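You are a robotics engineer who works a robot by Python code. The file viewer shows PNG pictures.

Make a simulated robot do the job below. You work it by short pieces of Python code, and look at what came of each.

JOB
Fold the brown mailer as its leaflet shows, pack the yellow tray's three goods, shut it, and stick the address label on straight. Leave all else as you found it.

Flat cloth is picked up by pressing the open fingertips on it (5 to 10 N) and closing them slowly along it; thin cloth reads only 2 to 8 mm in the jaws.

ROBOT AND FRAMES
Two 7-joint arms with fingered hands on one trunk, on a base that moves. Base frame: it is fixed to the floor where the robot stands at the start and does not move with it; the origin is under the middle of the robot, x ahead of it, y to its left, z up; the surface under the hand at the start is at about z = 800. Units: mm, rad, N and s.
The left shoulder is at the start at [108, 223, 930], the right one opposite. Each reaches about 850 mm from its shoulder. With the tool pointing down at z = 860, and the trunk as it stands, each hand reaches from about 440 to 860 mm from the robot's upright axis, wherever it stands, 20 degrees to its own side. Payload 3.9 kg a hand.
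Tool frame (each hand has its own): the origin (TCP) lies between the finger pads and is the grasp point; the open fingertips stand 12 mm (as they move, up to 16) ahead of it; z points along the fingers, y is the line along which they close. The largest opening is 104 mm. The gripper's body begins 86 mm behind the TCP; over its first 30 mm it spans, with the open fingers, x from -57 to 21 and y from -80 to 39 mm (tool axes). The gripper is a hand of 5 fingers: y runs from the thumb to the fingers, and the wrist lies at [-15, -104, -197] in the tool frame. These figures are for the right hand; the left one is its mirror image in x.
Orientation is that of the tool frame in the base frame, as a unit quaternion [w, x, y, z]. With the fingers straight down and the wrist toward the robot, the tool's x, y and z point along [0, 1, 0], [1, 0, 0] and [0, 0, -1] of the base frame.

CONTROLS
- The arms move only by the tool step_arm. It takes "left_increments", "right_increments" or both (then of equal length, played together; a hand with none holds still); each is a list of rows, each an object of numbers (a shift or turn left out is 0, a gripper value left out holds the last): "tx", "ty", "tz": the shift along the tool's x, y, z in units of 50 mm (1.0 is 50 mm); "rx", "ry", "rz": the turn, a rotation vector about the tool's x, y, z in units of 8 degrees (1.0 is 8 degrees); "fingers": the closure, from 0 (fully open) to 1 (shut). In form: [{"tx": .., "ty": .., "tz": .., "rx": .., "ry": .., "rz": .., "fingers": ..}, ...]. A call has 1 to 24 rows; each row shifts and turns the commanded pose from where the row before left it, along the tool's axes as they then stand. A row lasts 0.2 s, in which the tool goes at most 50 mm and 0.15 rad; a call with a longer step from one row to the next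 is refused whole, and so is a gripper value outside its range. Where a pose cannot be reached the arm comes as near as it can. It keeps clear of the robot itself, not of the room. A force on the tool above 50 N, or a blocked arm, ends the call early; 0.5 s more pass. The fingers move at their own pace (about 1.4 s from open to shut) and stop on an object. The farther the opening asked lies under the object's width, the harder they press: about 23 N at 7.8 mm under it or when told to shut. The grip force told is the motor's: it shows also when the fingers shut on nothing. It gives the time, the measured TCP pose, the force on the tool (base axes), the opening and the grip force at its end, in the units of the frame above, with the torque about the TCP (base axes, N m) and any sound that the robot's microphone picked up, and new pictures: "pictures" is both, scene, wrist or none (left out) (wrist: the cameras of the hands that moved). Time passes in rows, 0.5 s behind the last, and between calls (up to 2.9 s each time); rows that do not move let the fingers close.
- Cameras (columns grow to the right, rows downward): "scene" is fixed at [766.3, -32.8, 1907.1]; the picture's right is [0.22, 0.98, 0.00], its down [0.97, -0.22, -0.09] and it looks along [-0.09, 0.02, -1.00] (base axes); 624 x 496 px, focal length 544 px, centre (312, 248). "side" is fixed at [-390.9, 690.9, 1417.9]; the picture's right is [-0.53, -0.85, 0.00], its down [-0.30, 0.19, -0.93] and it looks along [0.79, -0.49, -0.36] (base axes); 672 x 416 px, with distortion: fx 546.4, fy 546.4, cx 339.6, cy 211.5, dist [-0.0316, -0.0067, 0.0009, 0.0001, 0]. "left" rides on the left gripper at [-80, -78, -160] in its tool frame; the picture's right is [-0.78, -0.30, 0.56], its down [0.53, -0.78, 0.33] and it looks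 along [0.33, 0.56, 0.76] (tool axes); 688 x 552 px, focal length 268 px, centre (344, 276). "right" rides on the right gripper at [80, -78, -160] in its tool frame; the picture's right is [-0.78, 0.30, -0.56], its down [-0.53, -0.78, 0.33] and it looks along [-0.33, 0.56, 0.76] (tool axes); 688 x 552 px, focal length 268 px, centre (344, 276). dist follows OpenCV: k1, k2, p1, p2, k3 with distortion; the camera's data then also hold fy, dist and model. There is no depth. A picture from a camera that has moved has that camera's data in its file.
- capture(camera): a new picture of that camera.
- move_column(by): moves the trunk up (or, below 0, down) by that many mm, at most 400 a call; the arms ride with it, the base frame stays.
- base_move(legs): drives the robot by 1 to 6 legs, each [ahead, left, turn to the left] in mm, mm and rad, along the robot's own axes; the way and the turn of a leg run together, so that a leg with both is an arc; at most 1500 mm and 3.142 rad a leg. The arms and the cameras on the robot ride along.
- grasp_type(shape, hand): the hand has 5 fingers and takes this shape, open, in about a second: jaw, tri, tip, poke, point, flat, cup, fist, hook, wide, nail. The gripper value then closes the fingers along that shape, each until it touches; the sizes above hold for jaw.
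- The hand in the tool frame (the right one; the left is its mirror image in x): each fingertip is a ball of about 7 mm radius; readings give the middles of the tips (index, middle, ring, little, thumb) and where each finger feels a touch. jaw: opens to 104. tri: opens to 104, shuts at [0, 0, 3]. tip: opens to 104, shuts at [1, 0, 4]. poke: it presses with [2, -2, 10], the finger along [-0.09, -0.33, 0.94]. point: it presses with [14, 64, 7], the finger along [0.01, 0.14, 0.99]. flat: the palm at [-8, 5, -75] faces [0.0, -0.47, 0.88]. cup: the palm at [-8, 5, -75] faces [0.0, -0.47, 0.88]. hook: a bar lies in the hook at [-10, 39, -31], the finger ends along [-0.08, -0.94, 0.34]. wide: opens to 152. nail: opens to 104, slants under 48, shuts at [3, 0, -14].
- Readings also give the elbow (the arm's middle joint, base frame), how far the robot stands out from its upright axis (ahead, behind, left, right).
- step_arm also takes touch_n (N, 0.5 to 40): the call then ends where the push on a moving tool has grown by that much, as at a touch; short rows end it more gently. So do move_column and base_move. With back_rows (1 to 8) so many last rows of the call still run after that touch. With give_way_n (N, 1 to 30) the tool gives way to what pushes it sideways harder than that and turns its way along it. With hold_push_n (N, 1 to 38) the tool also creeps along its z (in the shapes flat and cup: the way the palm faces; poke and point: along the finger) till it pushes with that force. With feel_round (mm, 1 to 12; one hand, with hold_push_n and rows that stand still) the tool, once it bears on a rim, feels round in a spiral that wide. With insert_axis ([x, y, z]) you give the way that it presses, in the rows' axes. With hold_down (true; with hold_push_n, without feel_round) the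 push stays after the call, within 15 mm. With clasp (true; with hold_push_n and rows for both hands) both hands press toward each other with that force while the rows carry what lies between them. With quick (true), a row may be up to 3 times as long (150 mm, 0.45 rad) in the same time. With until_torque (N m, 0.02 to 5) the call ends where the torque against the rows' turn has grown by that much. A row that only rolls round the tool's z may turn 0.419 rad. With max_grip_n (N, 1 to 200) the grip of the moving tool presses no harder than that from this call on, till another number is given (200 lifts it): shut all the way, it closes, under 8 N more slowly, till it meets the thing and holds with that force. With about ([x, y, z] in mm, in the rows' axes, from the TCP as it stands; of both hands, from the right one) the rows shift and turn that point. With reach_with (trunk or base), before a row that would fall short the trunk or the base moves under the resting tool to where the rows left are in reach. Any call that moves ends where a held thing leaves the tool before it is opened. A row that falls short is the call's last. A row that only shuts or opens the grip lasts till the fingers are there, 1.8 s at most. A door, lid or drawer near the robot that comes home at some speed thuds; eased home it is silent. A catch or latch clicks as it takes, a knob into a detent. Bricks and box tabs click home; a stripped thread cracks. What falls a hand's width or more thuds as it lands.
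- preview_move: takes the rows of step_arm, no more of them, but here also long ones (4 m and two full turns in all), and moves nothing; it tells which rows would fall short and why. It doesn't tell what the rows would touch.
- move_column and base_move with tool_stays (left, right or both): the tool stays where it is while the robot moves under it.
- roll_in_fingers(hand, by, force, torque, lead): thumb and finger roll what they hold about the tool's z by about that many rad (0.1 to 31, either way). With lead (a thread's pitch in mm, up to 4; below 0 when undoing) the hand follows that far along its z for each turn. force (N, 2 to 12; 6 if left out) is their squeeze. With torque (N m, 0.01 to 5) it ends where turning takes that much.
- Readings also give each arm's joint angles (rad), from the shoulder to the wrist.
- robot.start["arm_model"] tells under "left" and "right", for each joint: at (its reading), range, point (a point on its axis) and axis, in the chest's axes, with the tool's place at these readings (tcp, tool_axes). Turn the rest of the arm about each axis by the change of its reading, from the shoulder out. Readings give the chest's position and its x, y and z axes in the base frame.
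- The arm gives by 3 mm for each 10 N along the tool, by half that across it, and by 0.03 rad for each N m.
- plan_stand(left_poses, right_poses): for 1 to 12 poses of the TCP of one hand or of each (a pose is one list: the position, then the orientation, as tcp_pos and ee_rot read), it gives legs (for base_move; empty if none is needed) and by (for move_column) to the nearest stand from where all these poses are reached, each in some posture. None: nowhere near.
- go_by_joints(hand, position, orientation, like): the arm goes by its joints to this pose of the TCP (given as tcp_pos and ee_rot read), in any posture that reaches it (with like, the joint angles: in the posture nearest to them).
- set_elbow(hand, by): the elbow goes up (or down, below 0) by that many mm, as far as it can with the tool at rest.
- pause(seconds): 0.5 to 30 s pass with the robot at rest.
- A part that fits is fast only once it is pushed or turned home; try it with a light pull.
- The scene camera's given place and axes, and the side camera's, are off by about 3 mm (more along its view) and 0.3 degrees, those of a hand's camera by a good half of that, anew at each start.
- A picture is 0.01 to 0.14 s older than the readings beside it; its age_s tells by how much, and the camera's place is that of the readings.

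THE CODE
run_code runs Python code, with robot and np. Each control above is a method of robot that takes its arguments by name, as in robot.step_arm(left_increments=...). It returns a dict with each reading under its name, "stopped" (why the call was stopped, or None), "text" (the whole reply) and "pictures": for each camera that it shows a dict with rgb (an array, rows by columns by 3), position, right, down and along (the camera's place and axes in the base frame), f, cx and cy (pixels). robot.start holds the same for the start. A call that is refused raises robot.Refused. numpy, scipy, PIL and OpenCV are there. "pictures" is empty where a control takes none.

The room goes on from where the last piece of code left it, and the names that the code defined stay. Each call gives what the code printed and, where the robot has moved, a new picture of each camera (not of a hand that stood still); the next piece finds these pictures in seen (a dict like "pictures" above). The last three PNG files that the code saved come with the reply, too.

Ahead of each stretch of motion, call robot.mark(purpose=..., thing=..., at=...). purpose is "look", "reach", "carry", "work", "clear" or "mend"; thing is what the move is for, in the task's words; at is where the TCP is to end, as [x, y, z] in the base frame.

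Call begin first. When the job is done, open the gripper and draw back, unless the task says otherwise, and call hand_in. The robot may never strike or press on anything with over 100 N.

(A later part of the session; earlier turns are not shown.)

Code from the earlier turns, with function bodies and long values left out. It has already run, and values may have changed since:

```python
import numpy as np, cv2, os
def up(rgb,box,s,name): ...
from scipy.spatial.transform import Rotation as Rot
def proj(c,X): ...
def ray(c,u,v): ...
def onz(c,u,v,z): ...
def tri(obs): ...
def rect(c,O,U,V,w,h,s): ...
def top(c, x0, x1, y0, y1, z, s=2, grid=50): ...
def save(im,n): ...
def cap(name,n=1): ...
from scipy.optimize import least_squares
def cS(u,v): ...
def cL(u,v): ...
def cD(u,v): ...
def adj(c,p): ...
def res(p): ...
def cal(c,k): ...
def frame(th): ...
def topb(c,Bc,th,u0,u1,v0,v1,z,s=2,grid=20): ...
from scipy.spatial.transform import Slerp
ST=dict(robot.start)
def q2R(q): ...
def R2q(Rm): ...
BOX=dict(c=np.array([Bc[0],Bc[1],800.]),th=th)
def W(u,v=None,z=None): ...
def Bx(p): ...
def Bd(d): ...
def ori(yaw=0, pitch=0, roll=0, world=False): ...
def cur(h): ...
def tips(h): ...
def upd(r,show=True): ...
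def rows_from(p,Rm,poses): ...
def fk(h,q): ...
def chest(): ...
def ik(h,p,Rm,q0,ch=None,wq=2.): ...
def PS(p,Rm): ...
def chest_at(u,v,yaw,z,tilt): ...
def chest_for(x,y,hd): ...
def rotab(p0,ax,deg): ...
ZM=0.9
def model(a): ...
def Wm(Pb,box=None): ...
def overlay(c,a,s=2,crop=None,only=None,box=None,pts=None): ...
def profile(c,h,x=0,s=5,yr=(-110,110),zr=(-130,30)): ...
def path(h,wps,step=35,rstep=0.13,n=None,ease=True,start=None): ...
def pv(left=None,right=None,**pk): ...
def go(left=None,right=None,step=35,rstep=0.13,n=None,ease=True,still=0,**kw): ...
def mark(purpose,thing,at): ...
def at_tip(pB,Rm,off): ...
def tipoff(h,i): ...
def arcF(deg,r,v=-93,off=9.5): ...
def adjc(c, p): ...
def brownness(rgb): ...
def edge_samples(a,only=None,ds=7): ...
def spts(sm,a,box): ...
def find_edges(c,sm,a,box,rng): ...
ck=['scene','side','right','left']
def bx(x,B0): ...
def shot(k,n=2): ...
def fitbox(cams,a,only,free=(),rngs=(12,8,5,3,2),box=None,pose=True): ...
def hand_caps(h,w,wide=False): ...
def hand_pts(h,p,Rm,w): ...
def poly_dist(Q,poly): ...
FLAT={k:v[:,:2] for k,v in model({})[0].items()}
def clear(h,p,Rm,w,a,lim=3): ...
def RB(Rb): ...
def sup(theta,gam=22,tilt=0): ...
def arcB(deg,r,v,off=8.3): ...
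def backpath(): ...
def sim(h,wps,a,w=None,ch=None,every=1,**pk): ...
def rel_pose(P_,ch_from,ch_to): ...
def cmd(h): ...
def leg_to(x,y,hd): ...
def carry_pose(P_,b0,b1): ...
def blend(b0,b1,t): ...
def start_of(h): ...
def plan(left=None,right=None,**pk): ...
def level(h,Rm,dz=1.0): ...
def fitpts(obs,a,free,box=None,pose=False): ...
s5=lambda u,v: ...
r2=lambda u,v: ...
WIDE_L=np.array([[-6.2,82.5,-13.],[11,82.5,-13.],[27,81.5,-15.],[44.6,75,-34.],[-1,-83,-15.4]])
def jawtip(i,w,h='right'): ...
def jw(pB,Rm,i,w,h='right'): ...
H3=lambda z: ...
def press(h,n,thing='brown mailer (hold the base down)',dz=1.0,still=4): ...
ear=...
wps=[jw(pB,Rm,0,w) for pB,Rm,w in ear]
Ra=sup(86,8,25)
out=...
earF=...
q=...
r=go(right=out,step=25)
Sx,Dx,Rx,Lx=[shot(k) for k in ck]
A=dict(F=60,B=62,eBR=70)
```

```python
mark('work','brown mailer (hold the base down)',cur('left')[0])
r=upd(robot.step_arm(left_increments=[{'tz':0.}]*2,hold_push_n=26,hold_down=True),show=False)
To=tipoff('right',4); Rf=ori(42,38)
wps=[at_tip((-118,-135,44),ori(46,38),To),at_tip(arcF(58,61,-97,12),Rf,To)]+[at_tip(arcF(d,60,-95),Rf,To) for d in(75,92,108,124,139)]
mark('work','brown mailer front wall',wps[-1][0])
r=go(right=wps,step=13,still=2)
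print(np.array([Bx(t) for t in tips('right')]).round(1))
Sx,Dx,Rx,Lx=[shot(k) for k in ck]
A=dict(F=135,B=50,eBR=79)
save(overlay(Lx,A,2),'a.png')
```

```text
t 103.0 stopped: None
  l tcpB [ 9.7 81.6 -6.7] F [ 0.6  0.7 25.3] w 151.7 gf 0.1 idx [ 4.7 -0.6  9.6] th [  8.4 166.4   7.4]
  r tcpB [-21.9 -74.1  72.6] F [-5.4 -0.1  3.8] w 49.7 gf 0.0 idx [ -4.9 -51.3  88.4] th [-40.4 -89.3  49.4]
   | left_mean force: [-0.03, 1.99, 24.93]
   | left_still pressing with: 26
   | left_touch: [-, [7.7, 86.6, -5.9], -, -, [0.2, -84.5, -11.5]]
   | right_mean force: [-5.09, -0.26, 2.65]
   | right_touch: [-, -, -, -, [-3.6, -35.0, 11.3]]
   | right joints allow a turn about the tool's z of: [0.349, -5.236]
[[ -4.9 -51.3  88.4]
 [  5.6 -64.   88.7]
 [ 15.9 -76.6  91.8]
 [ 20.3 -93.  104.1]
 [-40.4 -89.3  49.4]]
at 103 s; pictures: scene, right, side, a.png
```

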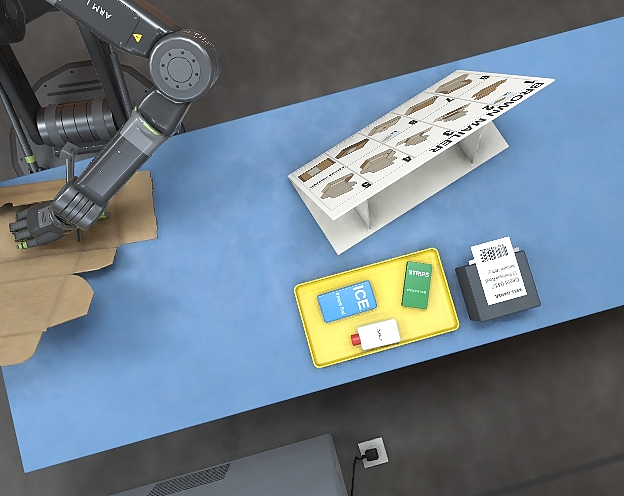

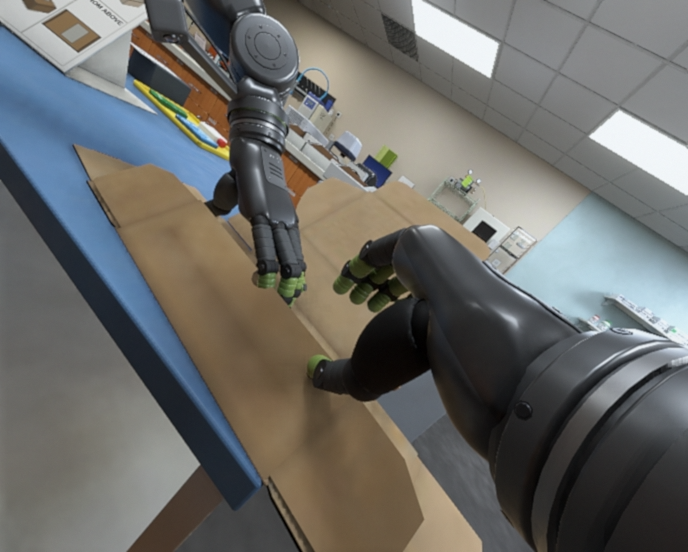

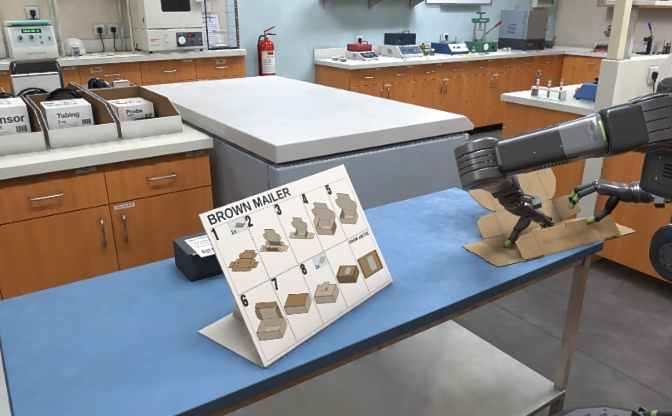

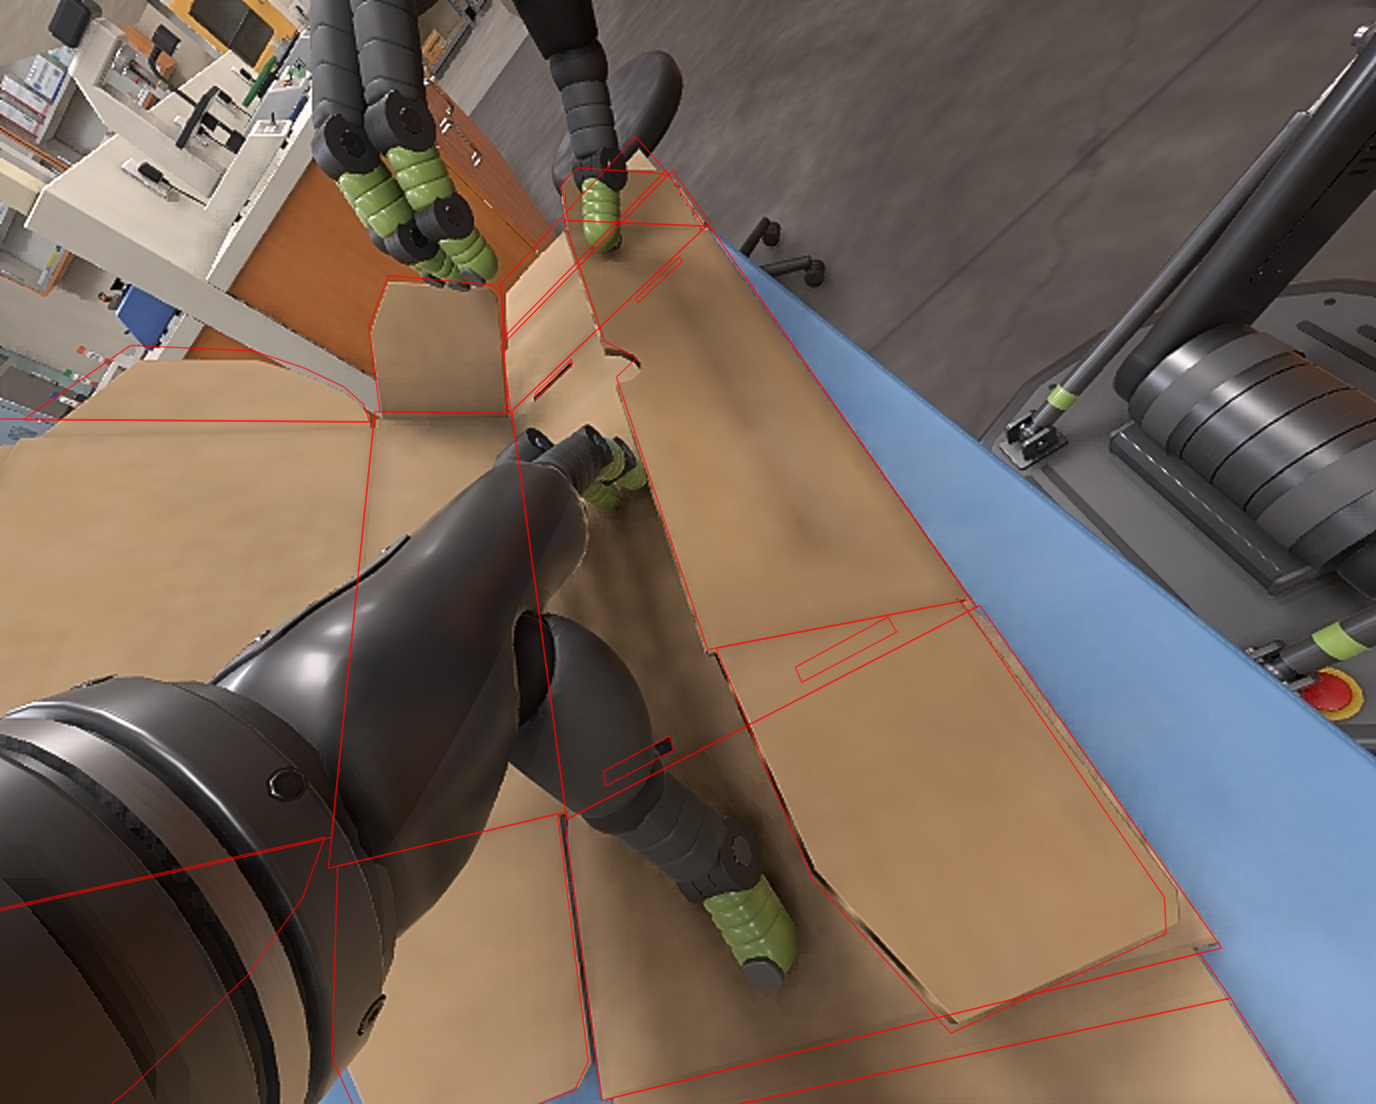

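```python
wps=[at_tip(arcF(d,60,-97),Rf,To) for d in(118,98,80)]+[jw((-106,-135,48),ori(46,41),4,60),jw((-105,-168,44),ori(50,44),4,72)]
mark('reach','brown mailer right front ear',wps[-1][0])
r=go(right=wps,step=18)
Sx,Dx,Rx,Lx=[shot(k) for k in ck]
A=dict(F=75,B=50,eBR=79)
save(overlay(Lx,A,2),'a.png'); print(np.array([Bx(t) for t in tips('right')]).round(1))
earF=[((-85,-169,44),ori(52,44),10,84),((-62,-166,43),ori(56,44),35,88),((-43,-153,40),ori(62,44),58,84),((-32,-128,36),ori(68,44),88,76),((-35,-103,31),ori(72,44),113,73),((-49,-80,27),ori(76,44),136,71)]
q=np.array(ST['right_joint angles'])
for pB,Rm,ph,be in earF:
    P_=jw(pB,Rm,4,74); q,e,_=ik('right',P_[0],P_[1],q); print(pB,clear('right',P_[0],P_[1],74,dict(B=50,eBR=79,F=be,eFR=ph),lim=6),round(e,1),q.round(1),Bx(P_[0]+P_[1]@jawtip(1,74)).round())
```

```text
t 105.3 stopped: None
  l tcpB [ 9.7 81.4 -6.7] F [-0.6  2.4 25.1] w 151.8 gf 0.0 idx [ 4.7 -0.8  9.6] th [  8.5 166.2   7.4]
  r tcpB [ -86.6 -143.7   73.3] F [ 0.1  0.7 -0.5] w 71.9 gf 0.1 idx [ -69.5 -113.8   99.8] th [-104.4 -167.7   40.4]
   | left_still pressing with: 26
   | left_touch: [-, [7.9, 87.2, -6.1], -, -, [-0.3, -85.5, -10.6]]
   | right joints allow a turn about the tool's z of: [0.873, -1.745]
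[[ -69.5 -113.8   99.8]
 [ -56.7 -125.1  101. ]
 [ -45.6 -137.2  103.2]
 [ -40.3 -153.7  113.4]
 [-104.4 -167.7   40.4]]
(-85, -169, 44) {'th/eFR': 4} 0.0 [-0.2  1.1 -0.7  2.3  1.1  0.1 -0.5] [ -36. -124.  104.]
(-62, -166, 43) {} 0.1 [ 0.1  1.1 -0.9  2.2  1.   0.2 -0.3] [ -16. -118.  103.]
(-43, -153, 40) {'th/eFR': 3} 0.1 [ 0.5  1.1 -1.3  2.1  0.8  0.2 -0. ] [  -3. -100.  100.]
(-32, -128, 36) {'th/eFR': 2} 0.0 [ 0.7  1.  -1.5  2.   0.6  0.2  0.2] [  3. -71.  96.]
(-35, -103, 31) {'th/eFR': -2} 0.0 [ 0.8  1.  -1.6  2.   0.6  0.2  0.2] [ -4. -44.  91.]
(-49, -80, 27) {'thP/eFR': 2, 'th/eFR': -9} 0.0 [ 0.8  0.9 -1.7  2.   0.6  0.2  0.2] [-23. -19.  87.]
at 105 s; pictures: scene, right, side, a.png
```

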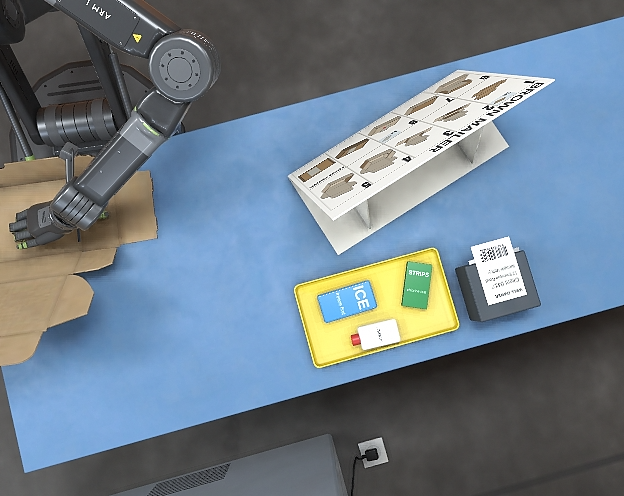

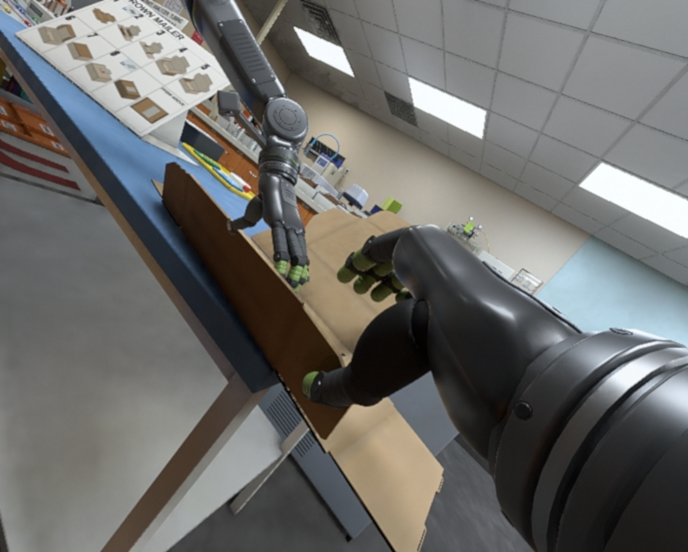

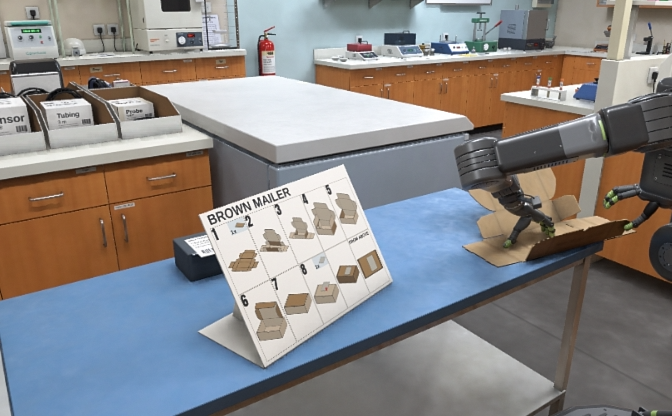

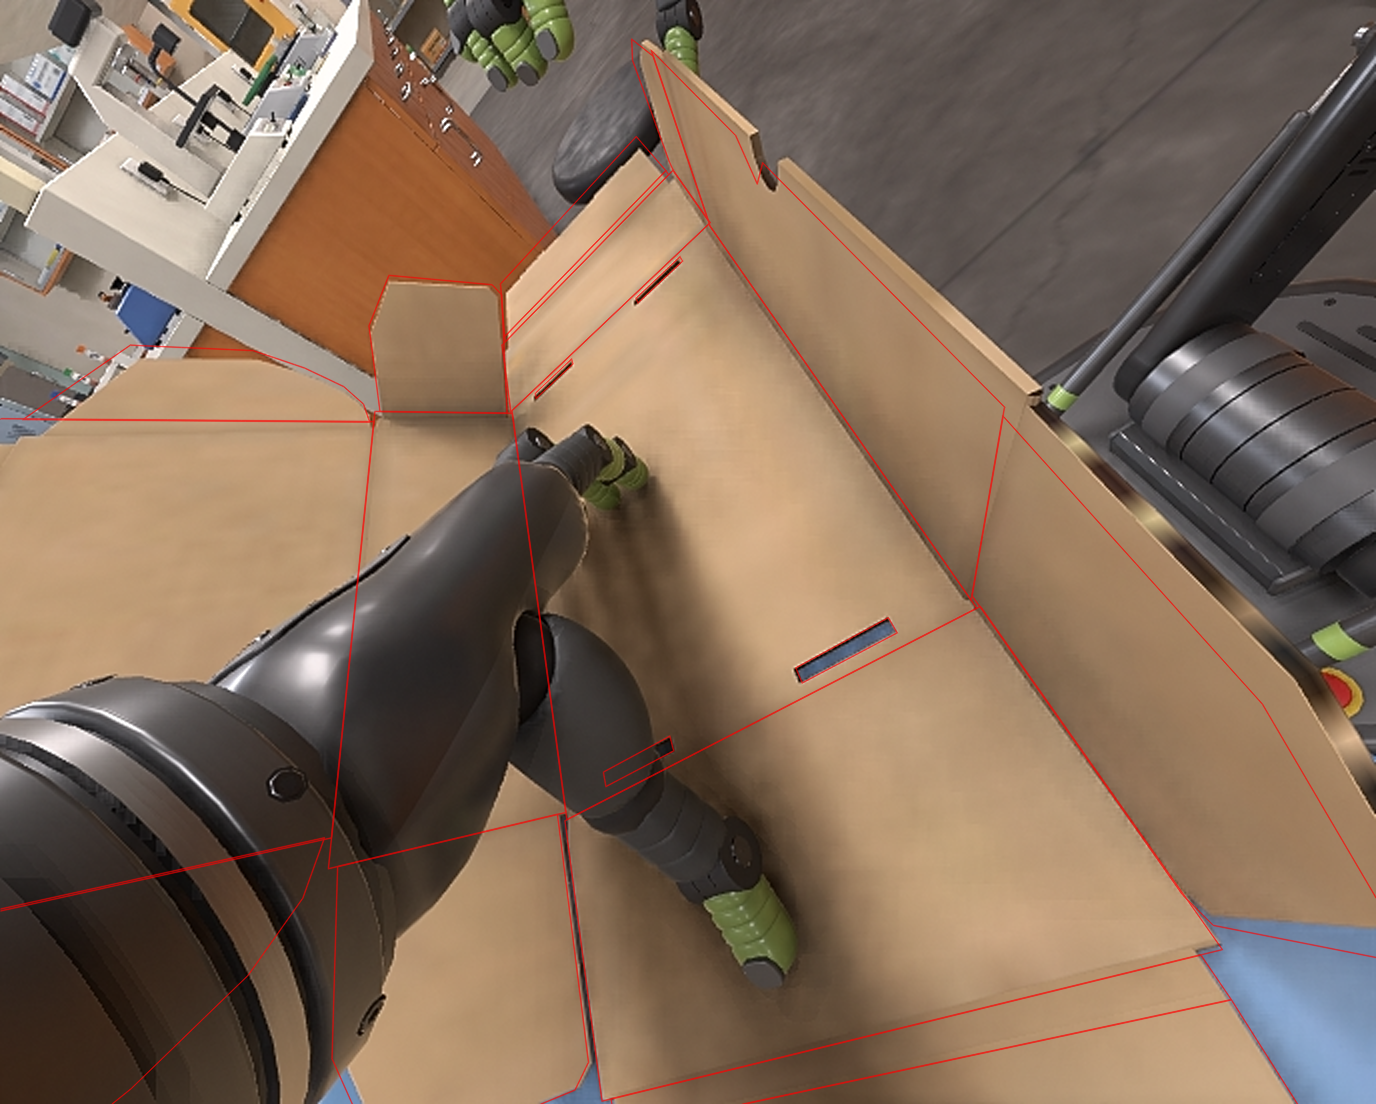

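```python
earF=[((-85,-169,45),ori(52,44)),((-62,-166,44),ori(56,44)),((-43,-153,42),ori(62,44)),((-32,-128,38),ori(68,44)),((-34,-105,33),ori(72,44)),((-44,-85,30),ori(76,44))]
wps=[jw(pB,Rm,4,74) for pB,Rm in earF]
mark('work','brown mailer right front ear',wps[-1][0])
r=go(right=wps,step=13,rstep=0.08,still=2)
print(np.array([Bx(t) for t in tips('right')]).round(1),r['right_joint angles'])
Sx,Dx,Rx,Lx=[shot(k) for k in ck]
A=dict(F=70,B=50,eBR=79,eFR=135)
save(overlay(Lx,A,3,(150,0,600,320)),'a.png');save(overlay(Rx,A,2),'b.png')
```

```text
t 108.5 stopped: None
  l tcpB [10.  81.6 -6.5] F [ 0.   2.9 26.2] w 151.4 gf 0.0 idx [ 4.8 -0.6  9.9] th [  8.9 166.3   7.4]
  r tcpB [-36.5 -56.2  63.2] F [ 0.2 -1.2  1.2] w 74.5 gf 0.0 idx [-34.2 -21.8  91.9] th [-43.8 -86.9  29.7]
   | left_mean force: [-0.37, 3.03, 26.32]
   | left_still pressing with: 26
   | left_touch: [-, [8.0, 87.2, -5.7], -, -, [-0.1, -84.8, -10.7]]
   | right_mean force: [-0.01, -0.38, 0.49]
   | right_touch: [-, -, -, -, [8.0, -43.9, 6.7]]
   | right joints allow a turn about the tool's z of: [1.396, -4.189]
[[-34.2 -21.8  91.9]
 [-17.7 -26.2  90.7]
 [ -1.8 -30.5  93.2]
 [ 10.8 -43.6 103.5]
 [-43.8 -86.9  29.7]] [0.866, 0.925, -1.689, 1.991, 0.565, 0.264, 0.258]
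at 109 s; pictures: scene, right, side, a.png, b.png
```

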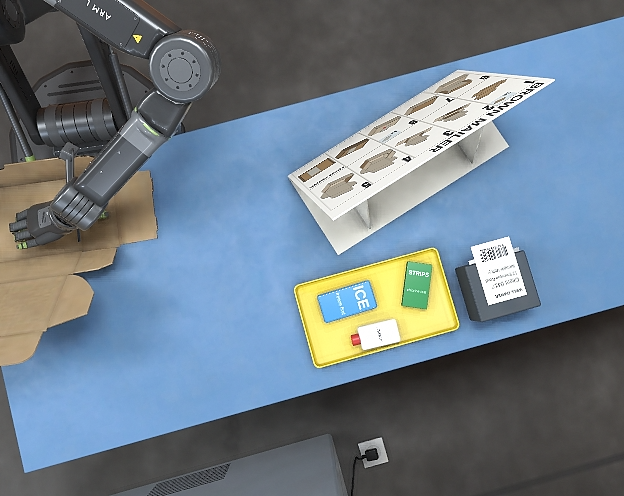

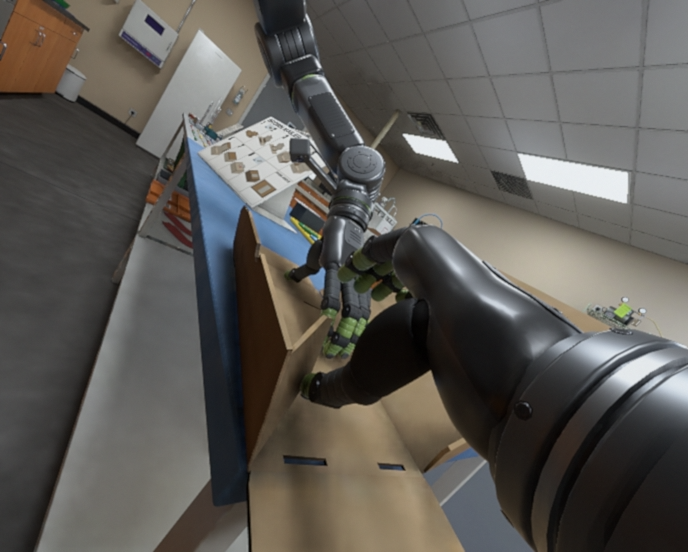

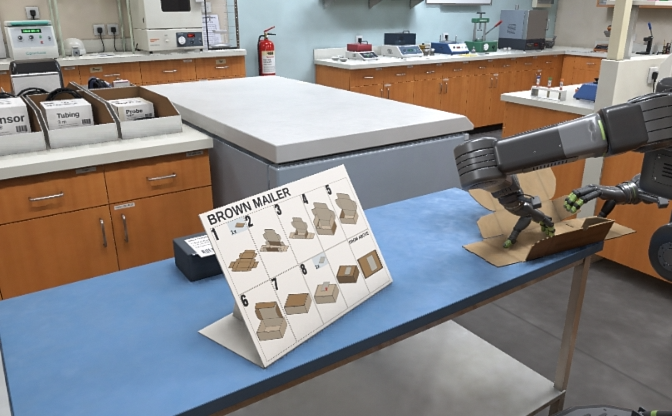

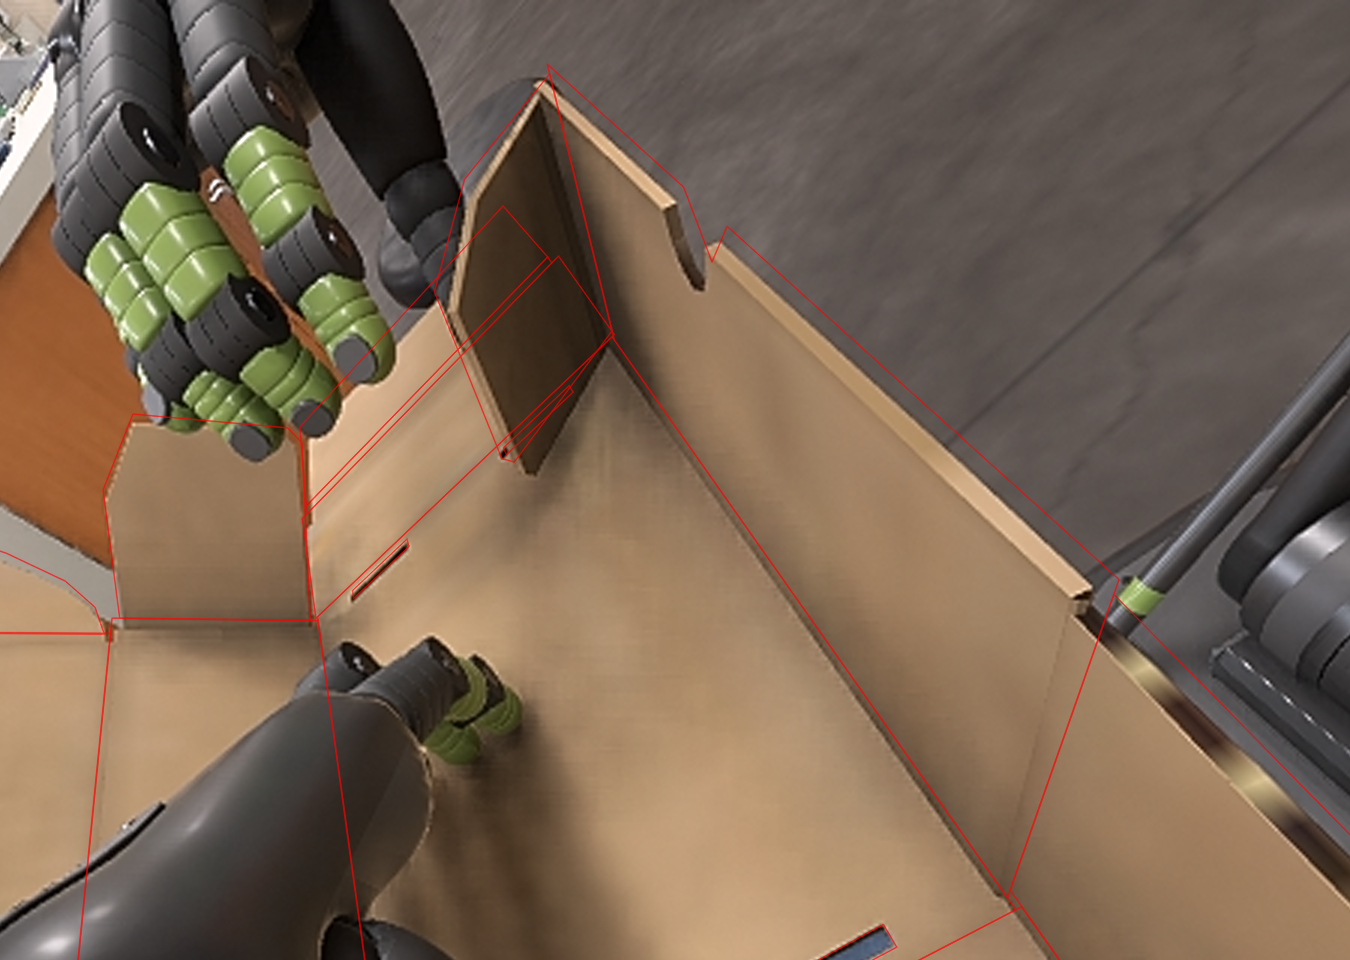

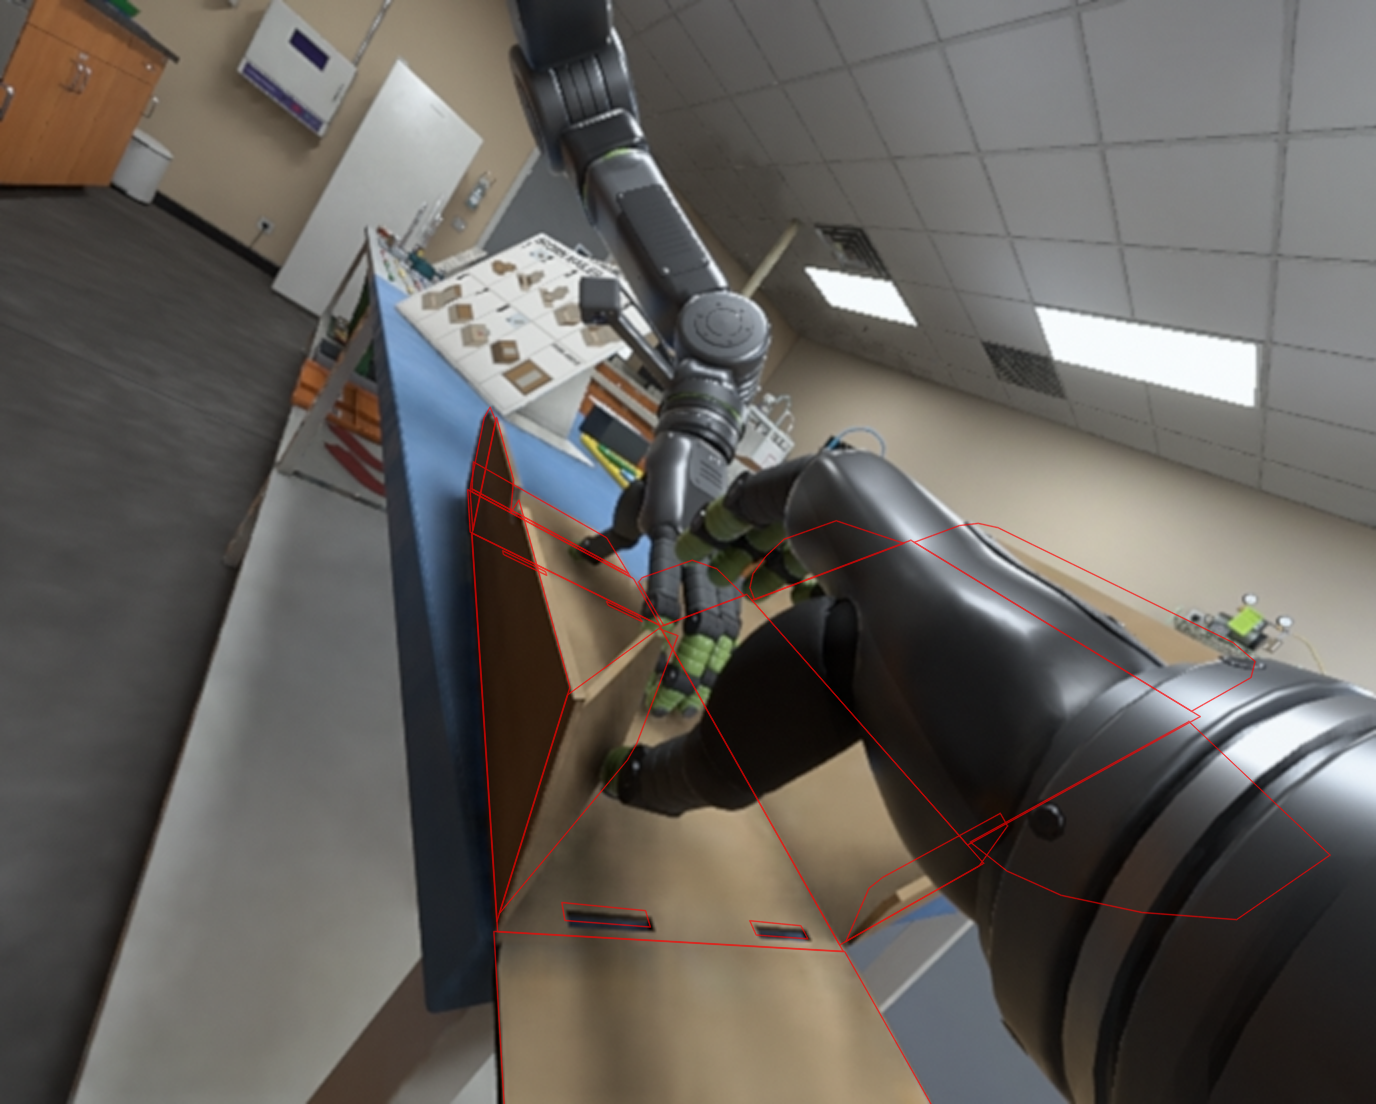

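```python
import types
names=[k for k,v in globals().items() if isinstance(v,types.FunctionType)]
cs={k:shot(k) for k in ['scene','side','right','left']}
from PIL import Image
for k in ['side','right','left']:
    Image.fromarray(cs[k]['rgb']).resize((cs[k]['rgb'].shape[1]*3//2,cs[k]['rgb'].shape[0]*3//2),Image.LANCZOS).save(f'/tmp/v_{k}.png')
```

```text
at 109 s; pictures: v_side.png, v_right.png, v_left.png
```

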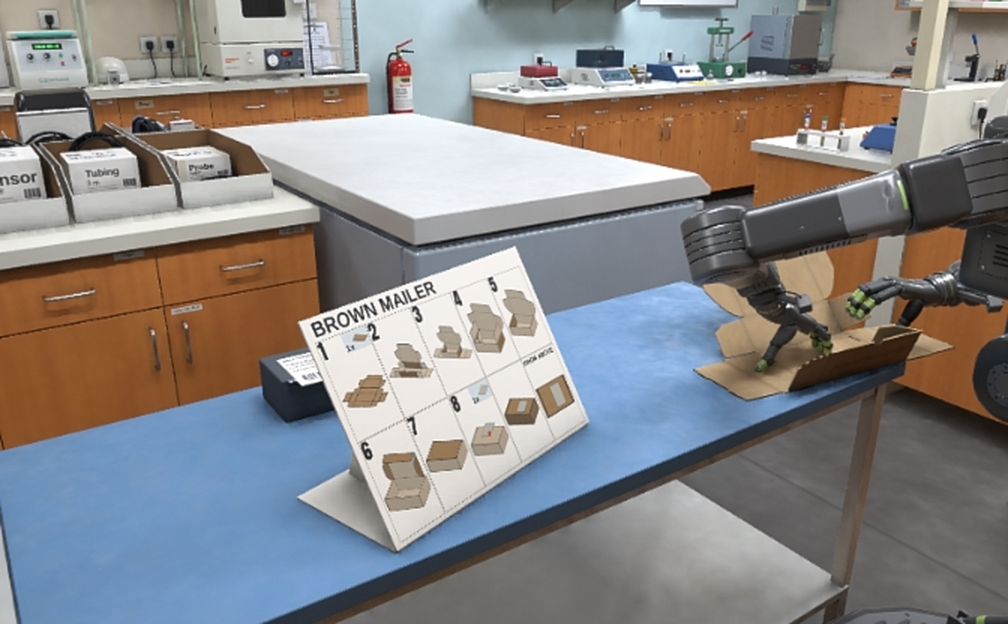

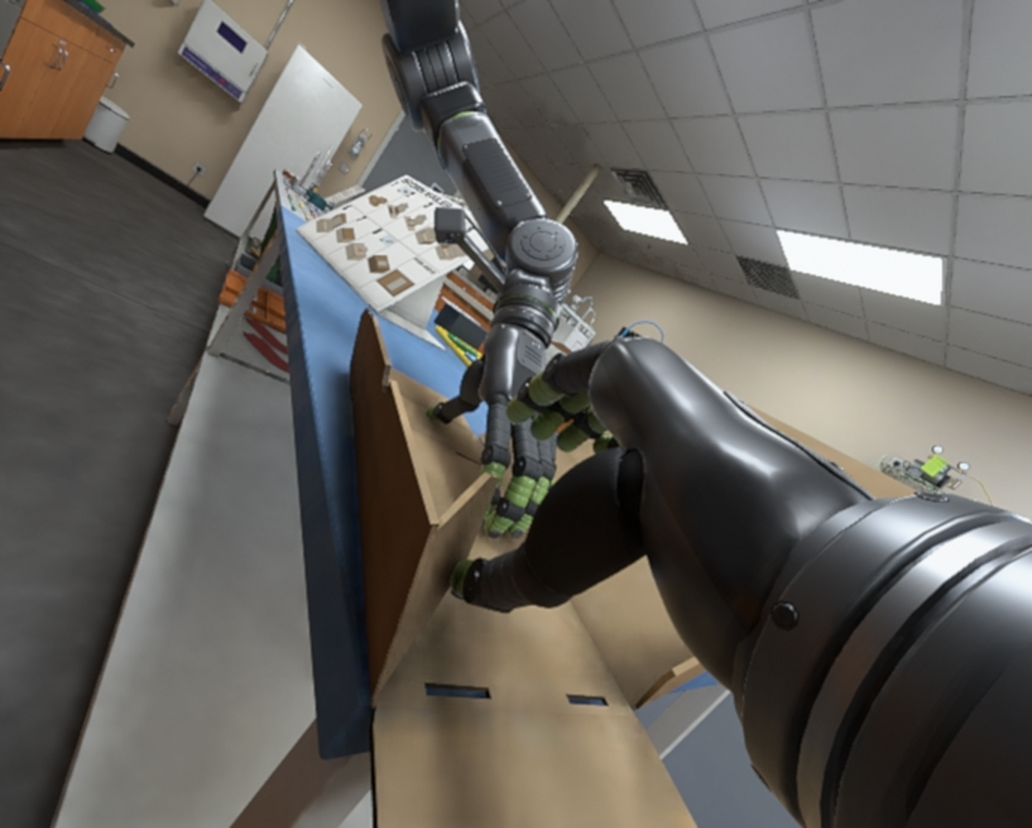

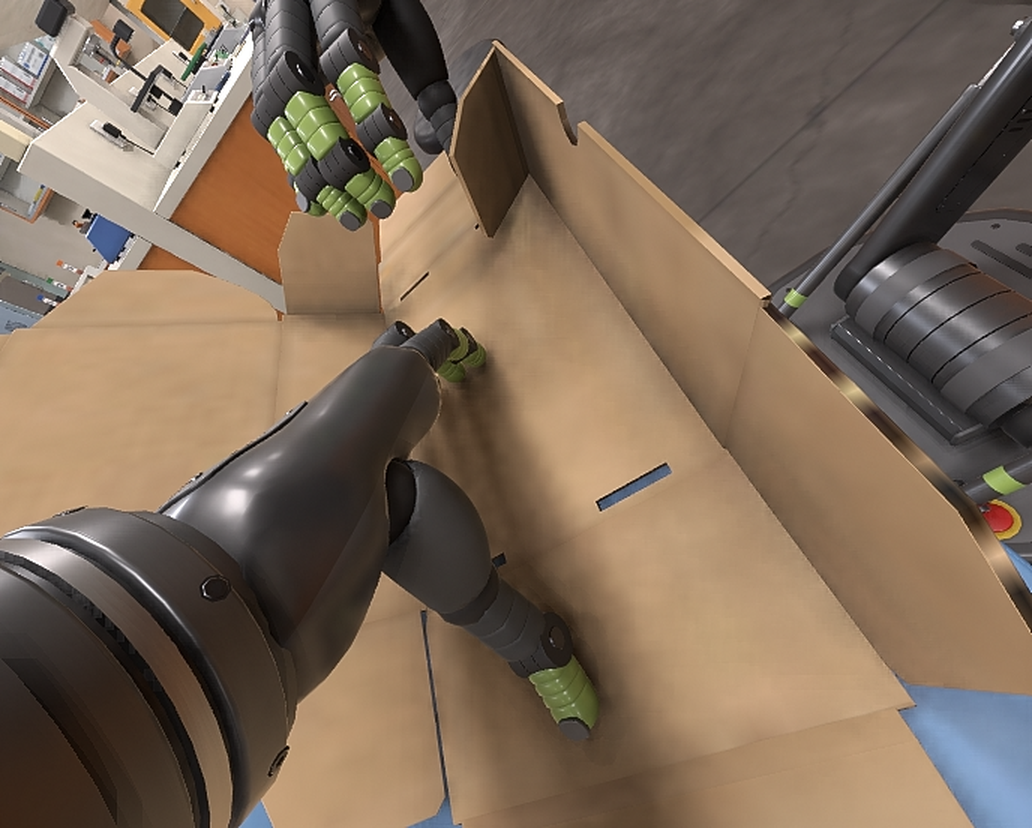

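```python
print(WIDE_L, ZM)
A0=dict(F=72,B=50,eBR=79,eFR=135)
save(overlay(cs['left'],A0,s=2),'ovl.png'); save(overlay(cs['right'],A0,s=2),'ovr.png')
```

```text
[[ -6.2  82.5 -13. ]
 [ 11.   82.5 -13. ]
 [ 27.   81.5 -15. ]
 [ 44.6  75.  -34. ]
 [ -1.  -83.  -15.4]] 0.9
at 109 s; pictures: ovl.png, ovr.png
```

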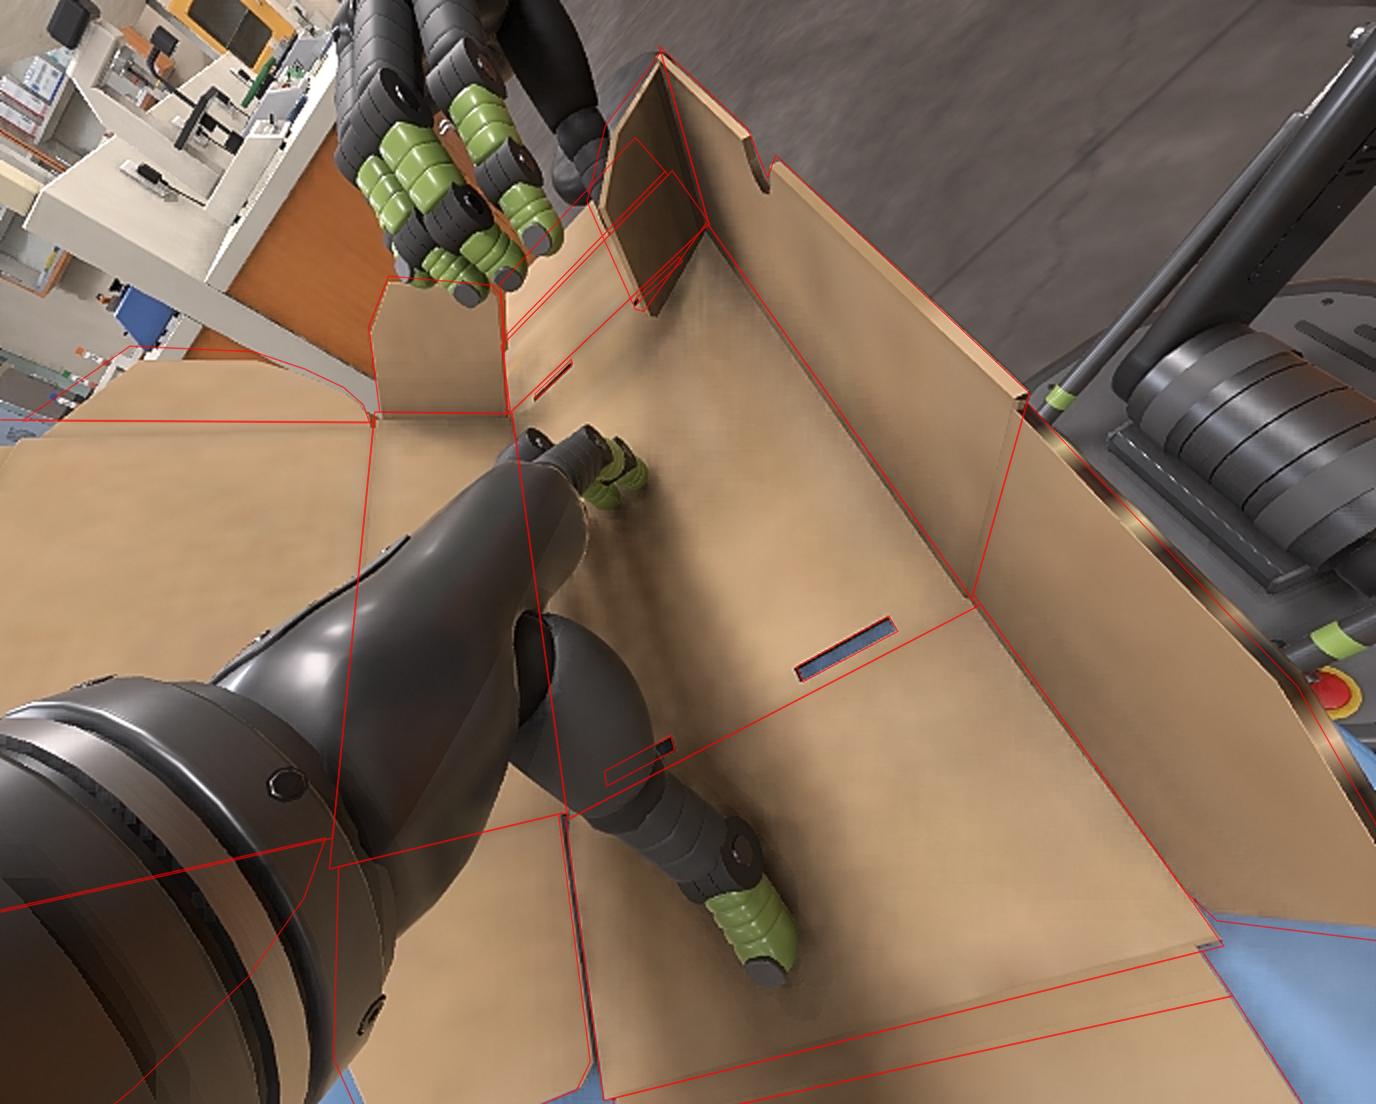

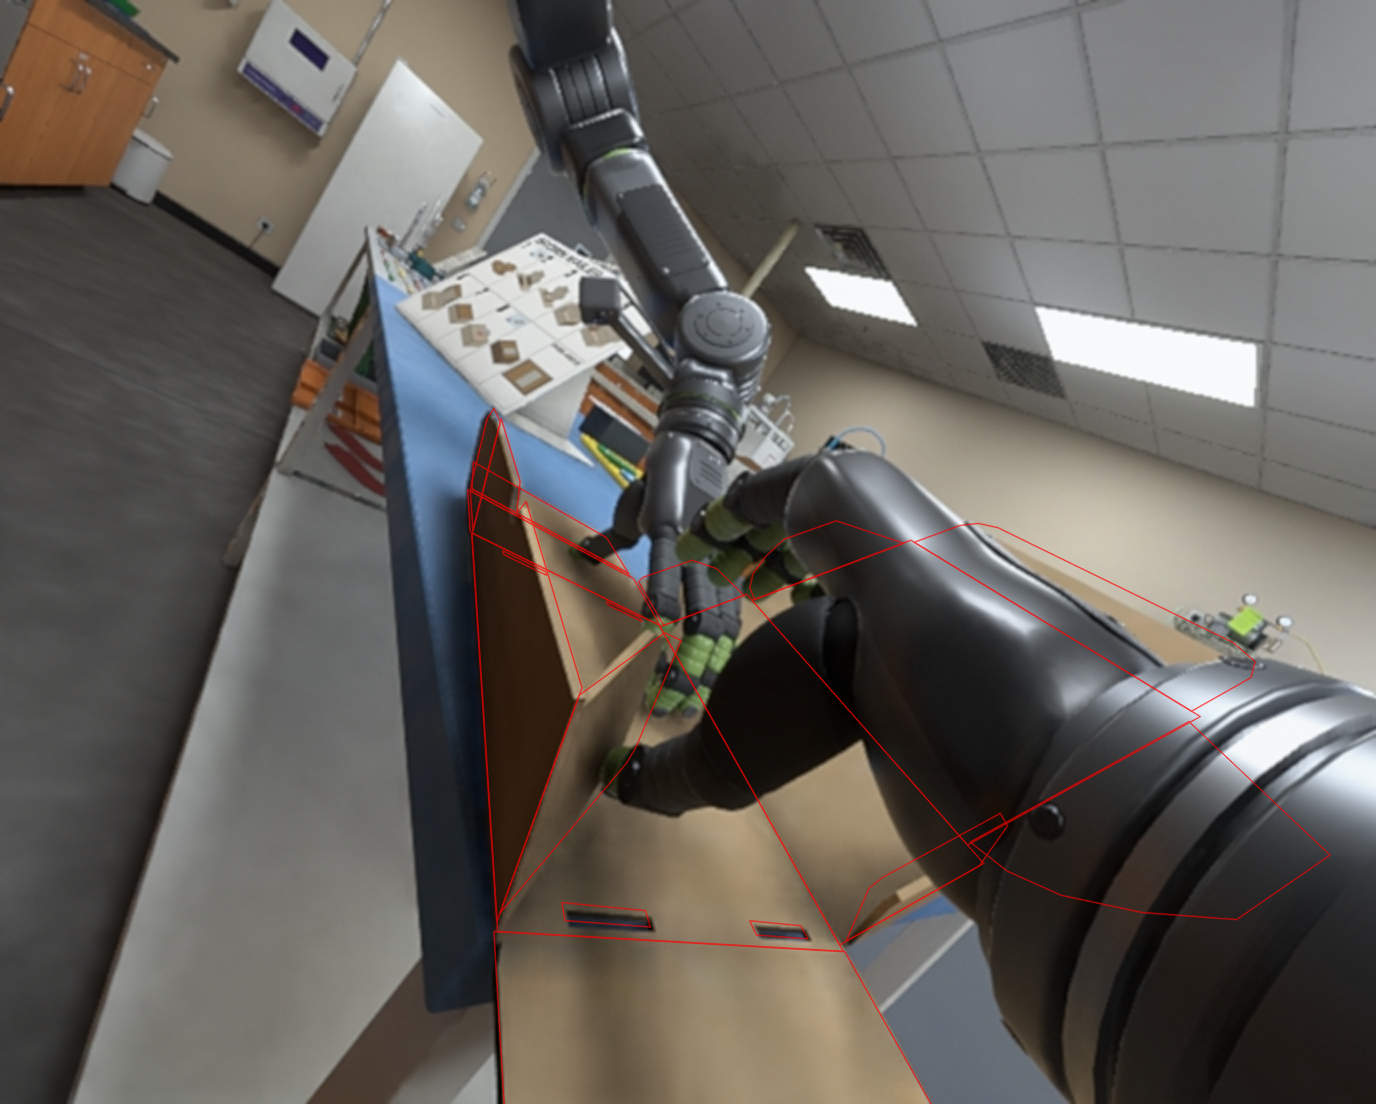

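```python
from scipy.optimize import minimize
def pen(XB,Rr,a,keys):
    T=model(a)[1]; out={}
    for k in keys:
        Q=(np.c_[XB,np.ones(len(XB))]@np.linalg.inv(T[k]).T)[:,:3]; out[k]=poly_dist(Q,FLAT[k])-Rr-1
    return out
def qsim(h,poses,a,rest,kk,keys,show=1,lims={}):
    a=dict(a); fr=list(rest)
    for i,(p,Rm,ww) in enumerate(poses):
        N,X,Rr=hand_pts(h,p,Rm,ww); XB=np.array([Bx(x_) for x_ in X]); m=XB[:,2]<260; N=np.array(N)[m]; XB=XB[m]; Rr=Rr[m]
        x0=np.array([a.get(k,0.) for k in fr],float)
        def f(x):
            aa=dict(a); aa.update(zip(fr,x)); d=pen(XB,Rr,aa,keys)
            return np.r_[[np.sqrt(kk[k])*(v-rest[k]) for k,v in zip(fr,x)],np.concatenate([np.minimum(v,0) for v in d.values()])*12]
        lo=[max(v-4,lims.get(k,(-10,135))[0]-1e-3) for k,v in zip(fr,x0)]; hi=[min(v+4,lims.get(k,(-10,135))[1]+1e-3) for k,v in zip(fr,x0)]
        s=least_squares(f,x0,bounds=(lo,hi),max_nfev=15); a.update(zip(fr,s.x))
        if i%show==0 or i==len(poses)-1:
            d=pen(XB,Rr,a,keys); c={}
            for k,v in d.items():
                for j in np.where(v<0.3)[0]: c[N[j]+'/'+k]=round(min(c.get(N[j]+'/'+k,9),float(v[j])),1)
            print(i,round(ww),{k:round(float(a[k])) for k in fr},c)
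    return a
def widetip(i,w_,h='left'):
    y=w_/2+7; z=min(4.,-82+np.sqrt(89.6**2-(y-30)**2))
    t=[(6,y,z-1),(-11,y+1,z),(-28,y+1,z-4),(-43,y,z-22),(0,-y,z-2)][i]; return np.array(t,float)*[1 if h=='right' else -1,1,1]
print([widetip(i,152) for i in range(5)])
def interp(ps,n=12):
    out=[]
    for (p0,R0_,w0),(p1,R1_,w1) in zip(ps[:-1],ps[1:]):
        m=max(2,int(max(np.linalg.norm(p1-p0),abs(w1-w0))/2.5)); SL=Slerp([0,1],Rot.from_matrix([R0_,R1_]))
        for t in np.linspace(0,1,m+1)[1:]: out.append((p0+(p1-p0)*t,SL(t).as_matrix(),w0+(w1-w0)*t))
    return out
def Lp(pB,yaw,pit,i,w_,roll=0):
    Rm=ori(yaw,pit,roll); return at_tip(pB,Rm,widetip(i,w_))+(w_,)
ps=[Lp((108,148,110),20,3,0,152),Lp((142,160,48),20,3,0,152),Lp((-25,92,9),22,3,4,152),Lp((-25,92,9),22,3,4,110)]
import time; t0=time.time()
aa=qsim('left',interp(ps),dict(F=72,B=50,eBR=79,eFR=76),dict(B=50,eBL=0,wL=0,lid=0),dict(B=1,eBL=.3,wL=.6,lid=.9),['B','eBL','wL','lid'],show=3); print(time.time()-t0)
```

```text
[array([ -6.        ,  83.        , -10.75624594]), array([11.        , 84.        , -9.75624594]), array([ 28.        ,  84.        , -13.75624594]), array([ 43.        ,  83.        , -31.75624594]), array([ -0.        , -83.        , -11.75624594])]
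0 152 {'B': 50, 'eBL': 0, 'wL': 0, 'lid': 0} {}
3 152 {'B': 50, 'eBL': 0, 'wL': 0, 'lid': 0} {}
6 152 {'B': 50, 'eBL': 0, 'wL': 0, 'lid': 0} {}
9 152 {'B': 50, 'eBL': 0, 'wL': 0, 'lid': 0} {}
12 152 {'B': 50, 'eBL': 0, 'wL': 0, 'lid': 0} {}
15 152 {'B': 50, 'eBL': 0, 'wL': 0, 'lid': 0} {}
18 152 {'B': 50, 'eBL': 0, 'wL': 0, 'lid': 0} {}
21 152 {'B': 50, 'eBL': 0, 'wL': 0, 'lid': 0} {}
24 152 {'B': 50, 'eBL': 0, 'wL': 0, 'lid': 0} {}
27 152 {'B': 50, 'eBL': 0, 'wL': 0, 'lid': 0} {}
30 152 {'B': 50, 'eBL': 0, 'wL': 0, 'lid': 0} {}
33 152 {'B': 56, 'eBL': 5, 'wL': 0, 'lid': 0} {'idxP/eBL': -0.1, 'idx/eBL': -0.0, 'ring/eBL': -0.6}
36 152 {'B': 68, 'eBL': 17, 'wL': 0, 'lid': 0} {'idxP/eBL': -0.6, 'ringP/eBL': -0.5}
39 152 {'B': 77, 'eBL': 27, 'wL': -5, 'lid': -1} {'idxP/eBL': -0.3, 'idxP/wL': -0.1}
42 149 {'B': 81, 'eBL': 39, 'wL': -10, 'lid': -3} {'idxP/eBL': -0.6, 'idxP/wL': -0.3}
45 142 {'B': 83, 'eBL': 44, 'wL': -10, 'lid': -3} {'idxP/eBL': -0.7, 'idxP/wL': -0.2}
48 134 {'B': 85, 'eBL': 52, 'wL': -10, 'lid': -2} {'idxP/eBL': -0.6, 'idxP/wL': -0.3}
51 126 {'B': 87, 'eBL': 62, 'wL': -10, 'lid': -2} {'idxP/eBL': -1.0, 'idxP/wL': -0.2}
54 118 {'B': 89, 'eBL': 72, 'wL': -10, 'lid': -3} {'idxP/eBL': -1.0, 'idxP/wL': -0.2}
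57 110 {'B': 90, 'eBL': 83, 'wL': -6, 'lid': -1} {'idxP/B': 0.1, 'idxP/eBL': -1.8, 'idxP/wL': -0.1}
3.2625811100006104
at 109 s; pictures: none, as the robot has not moved
```

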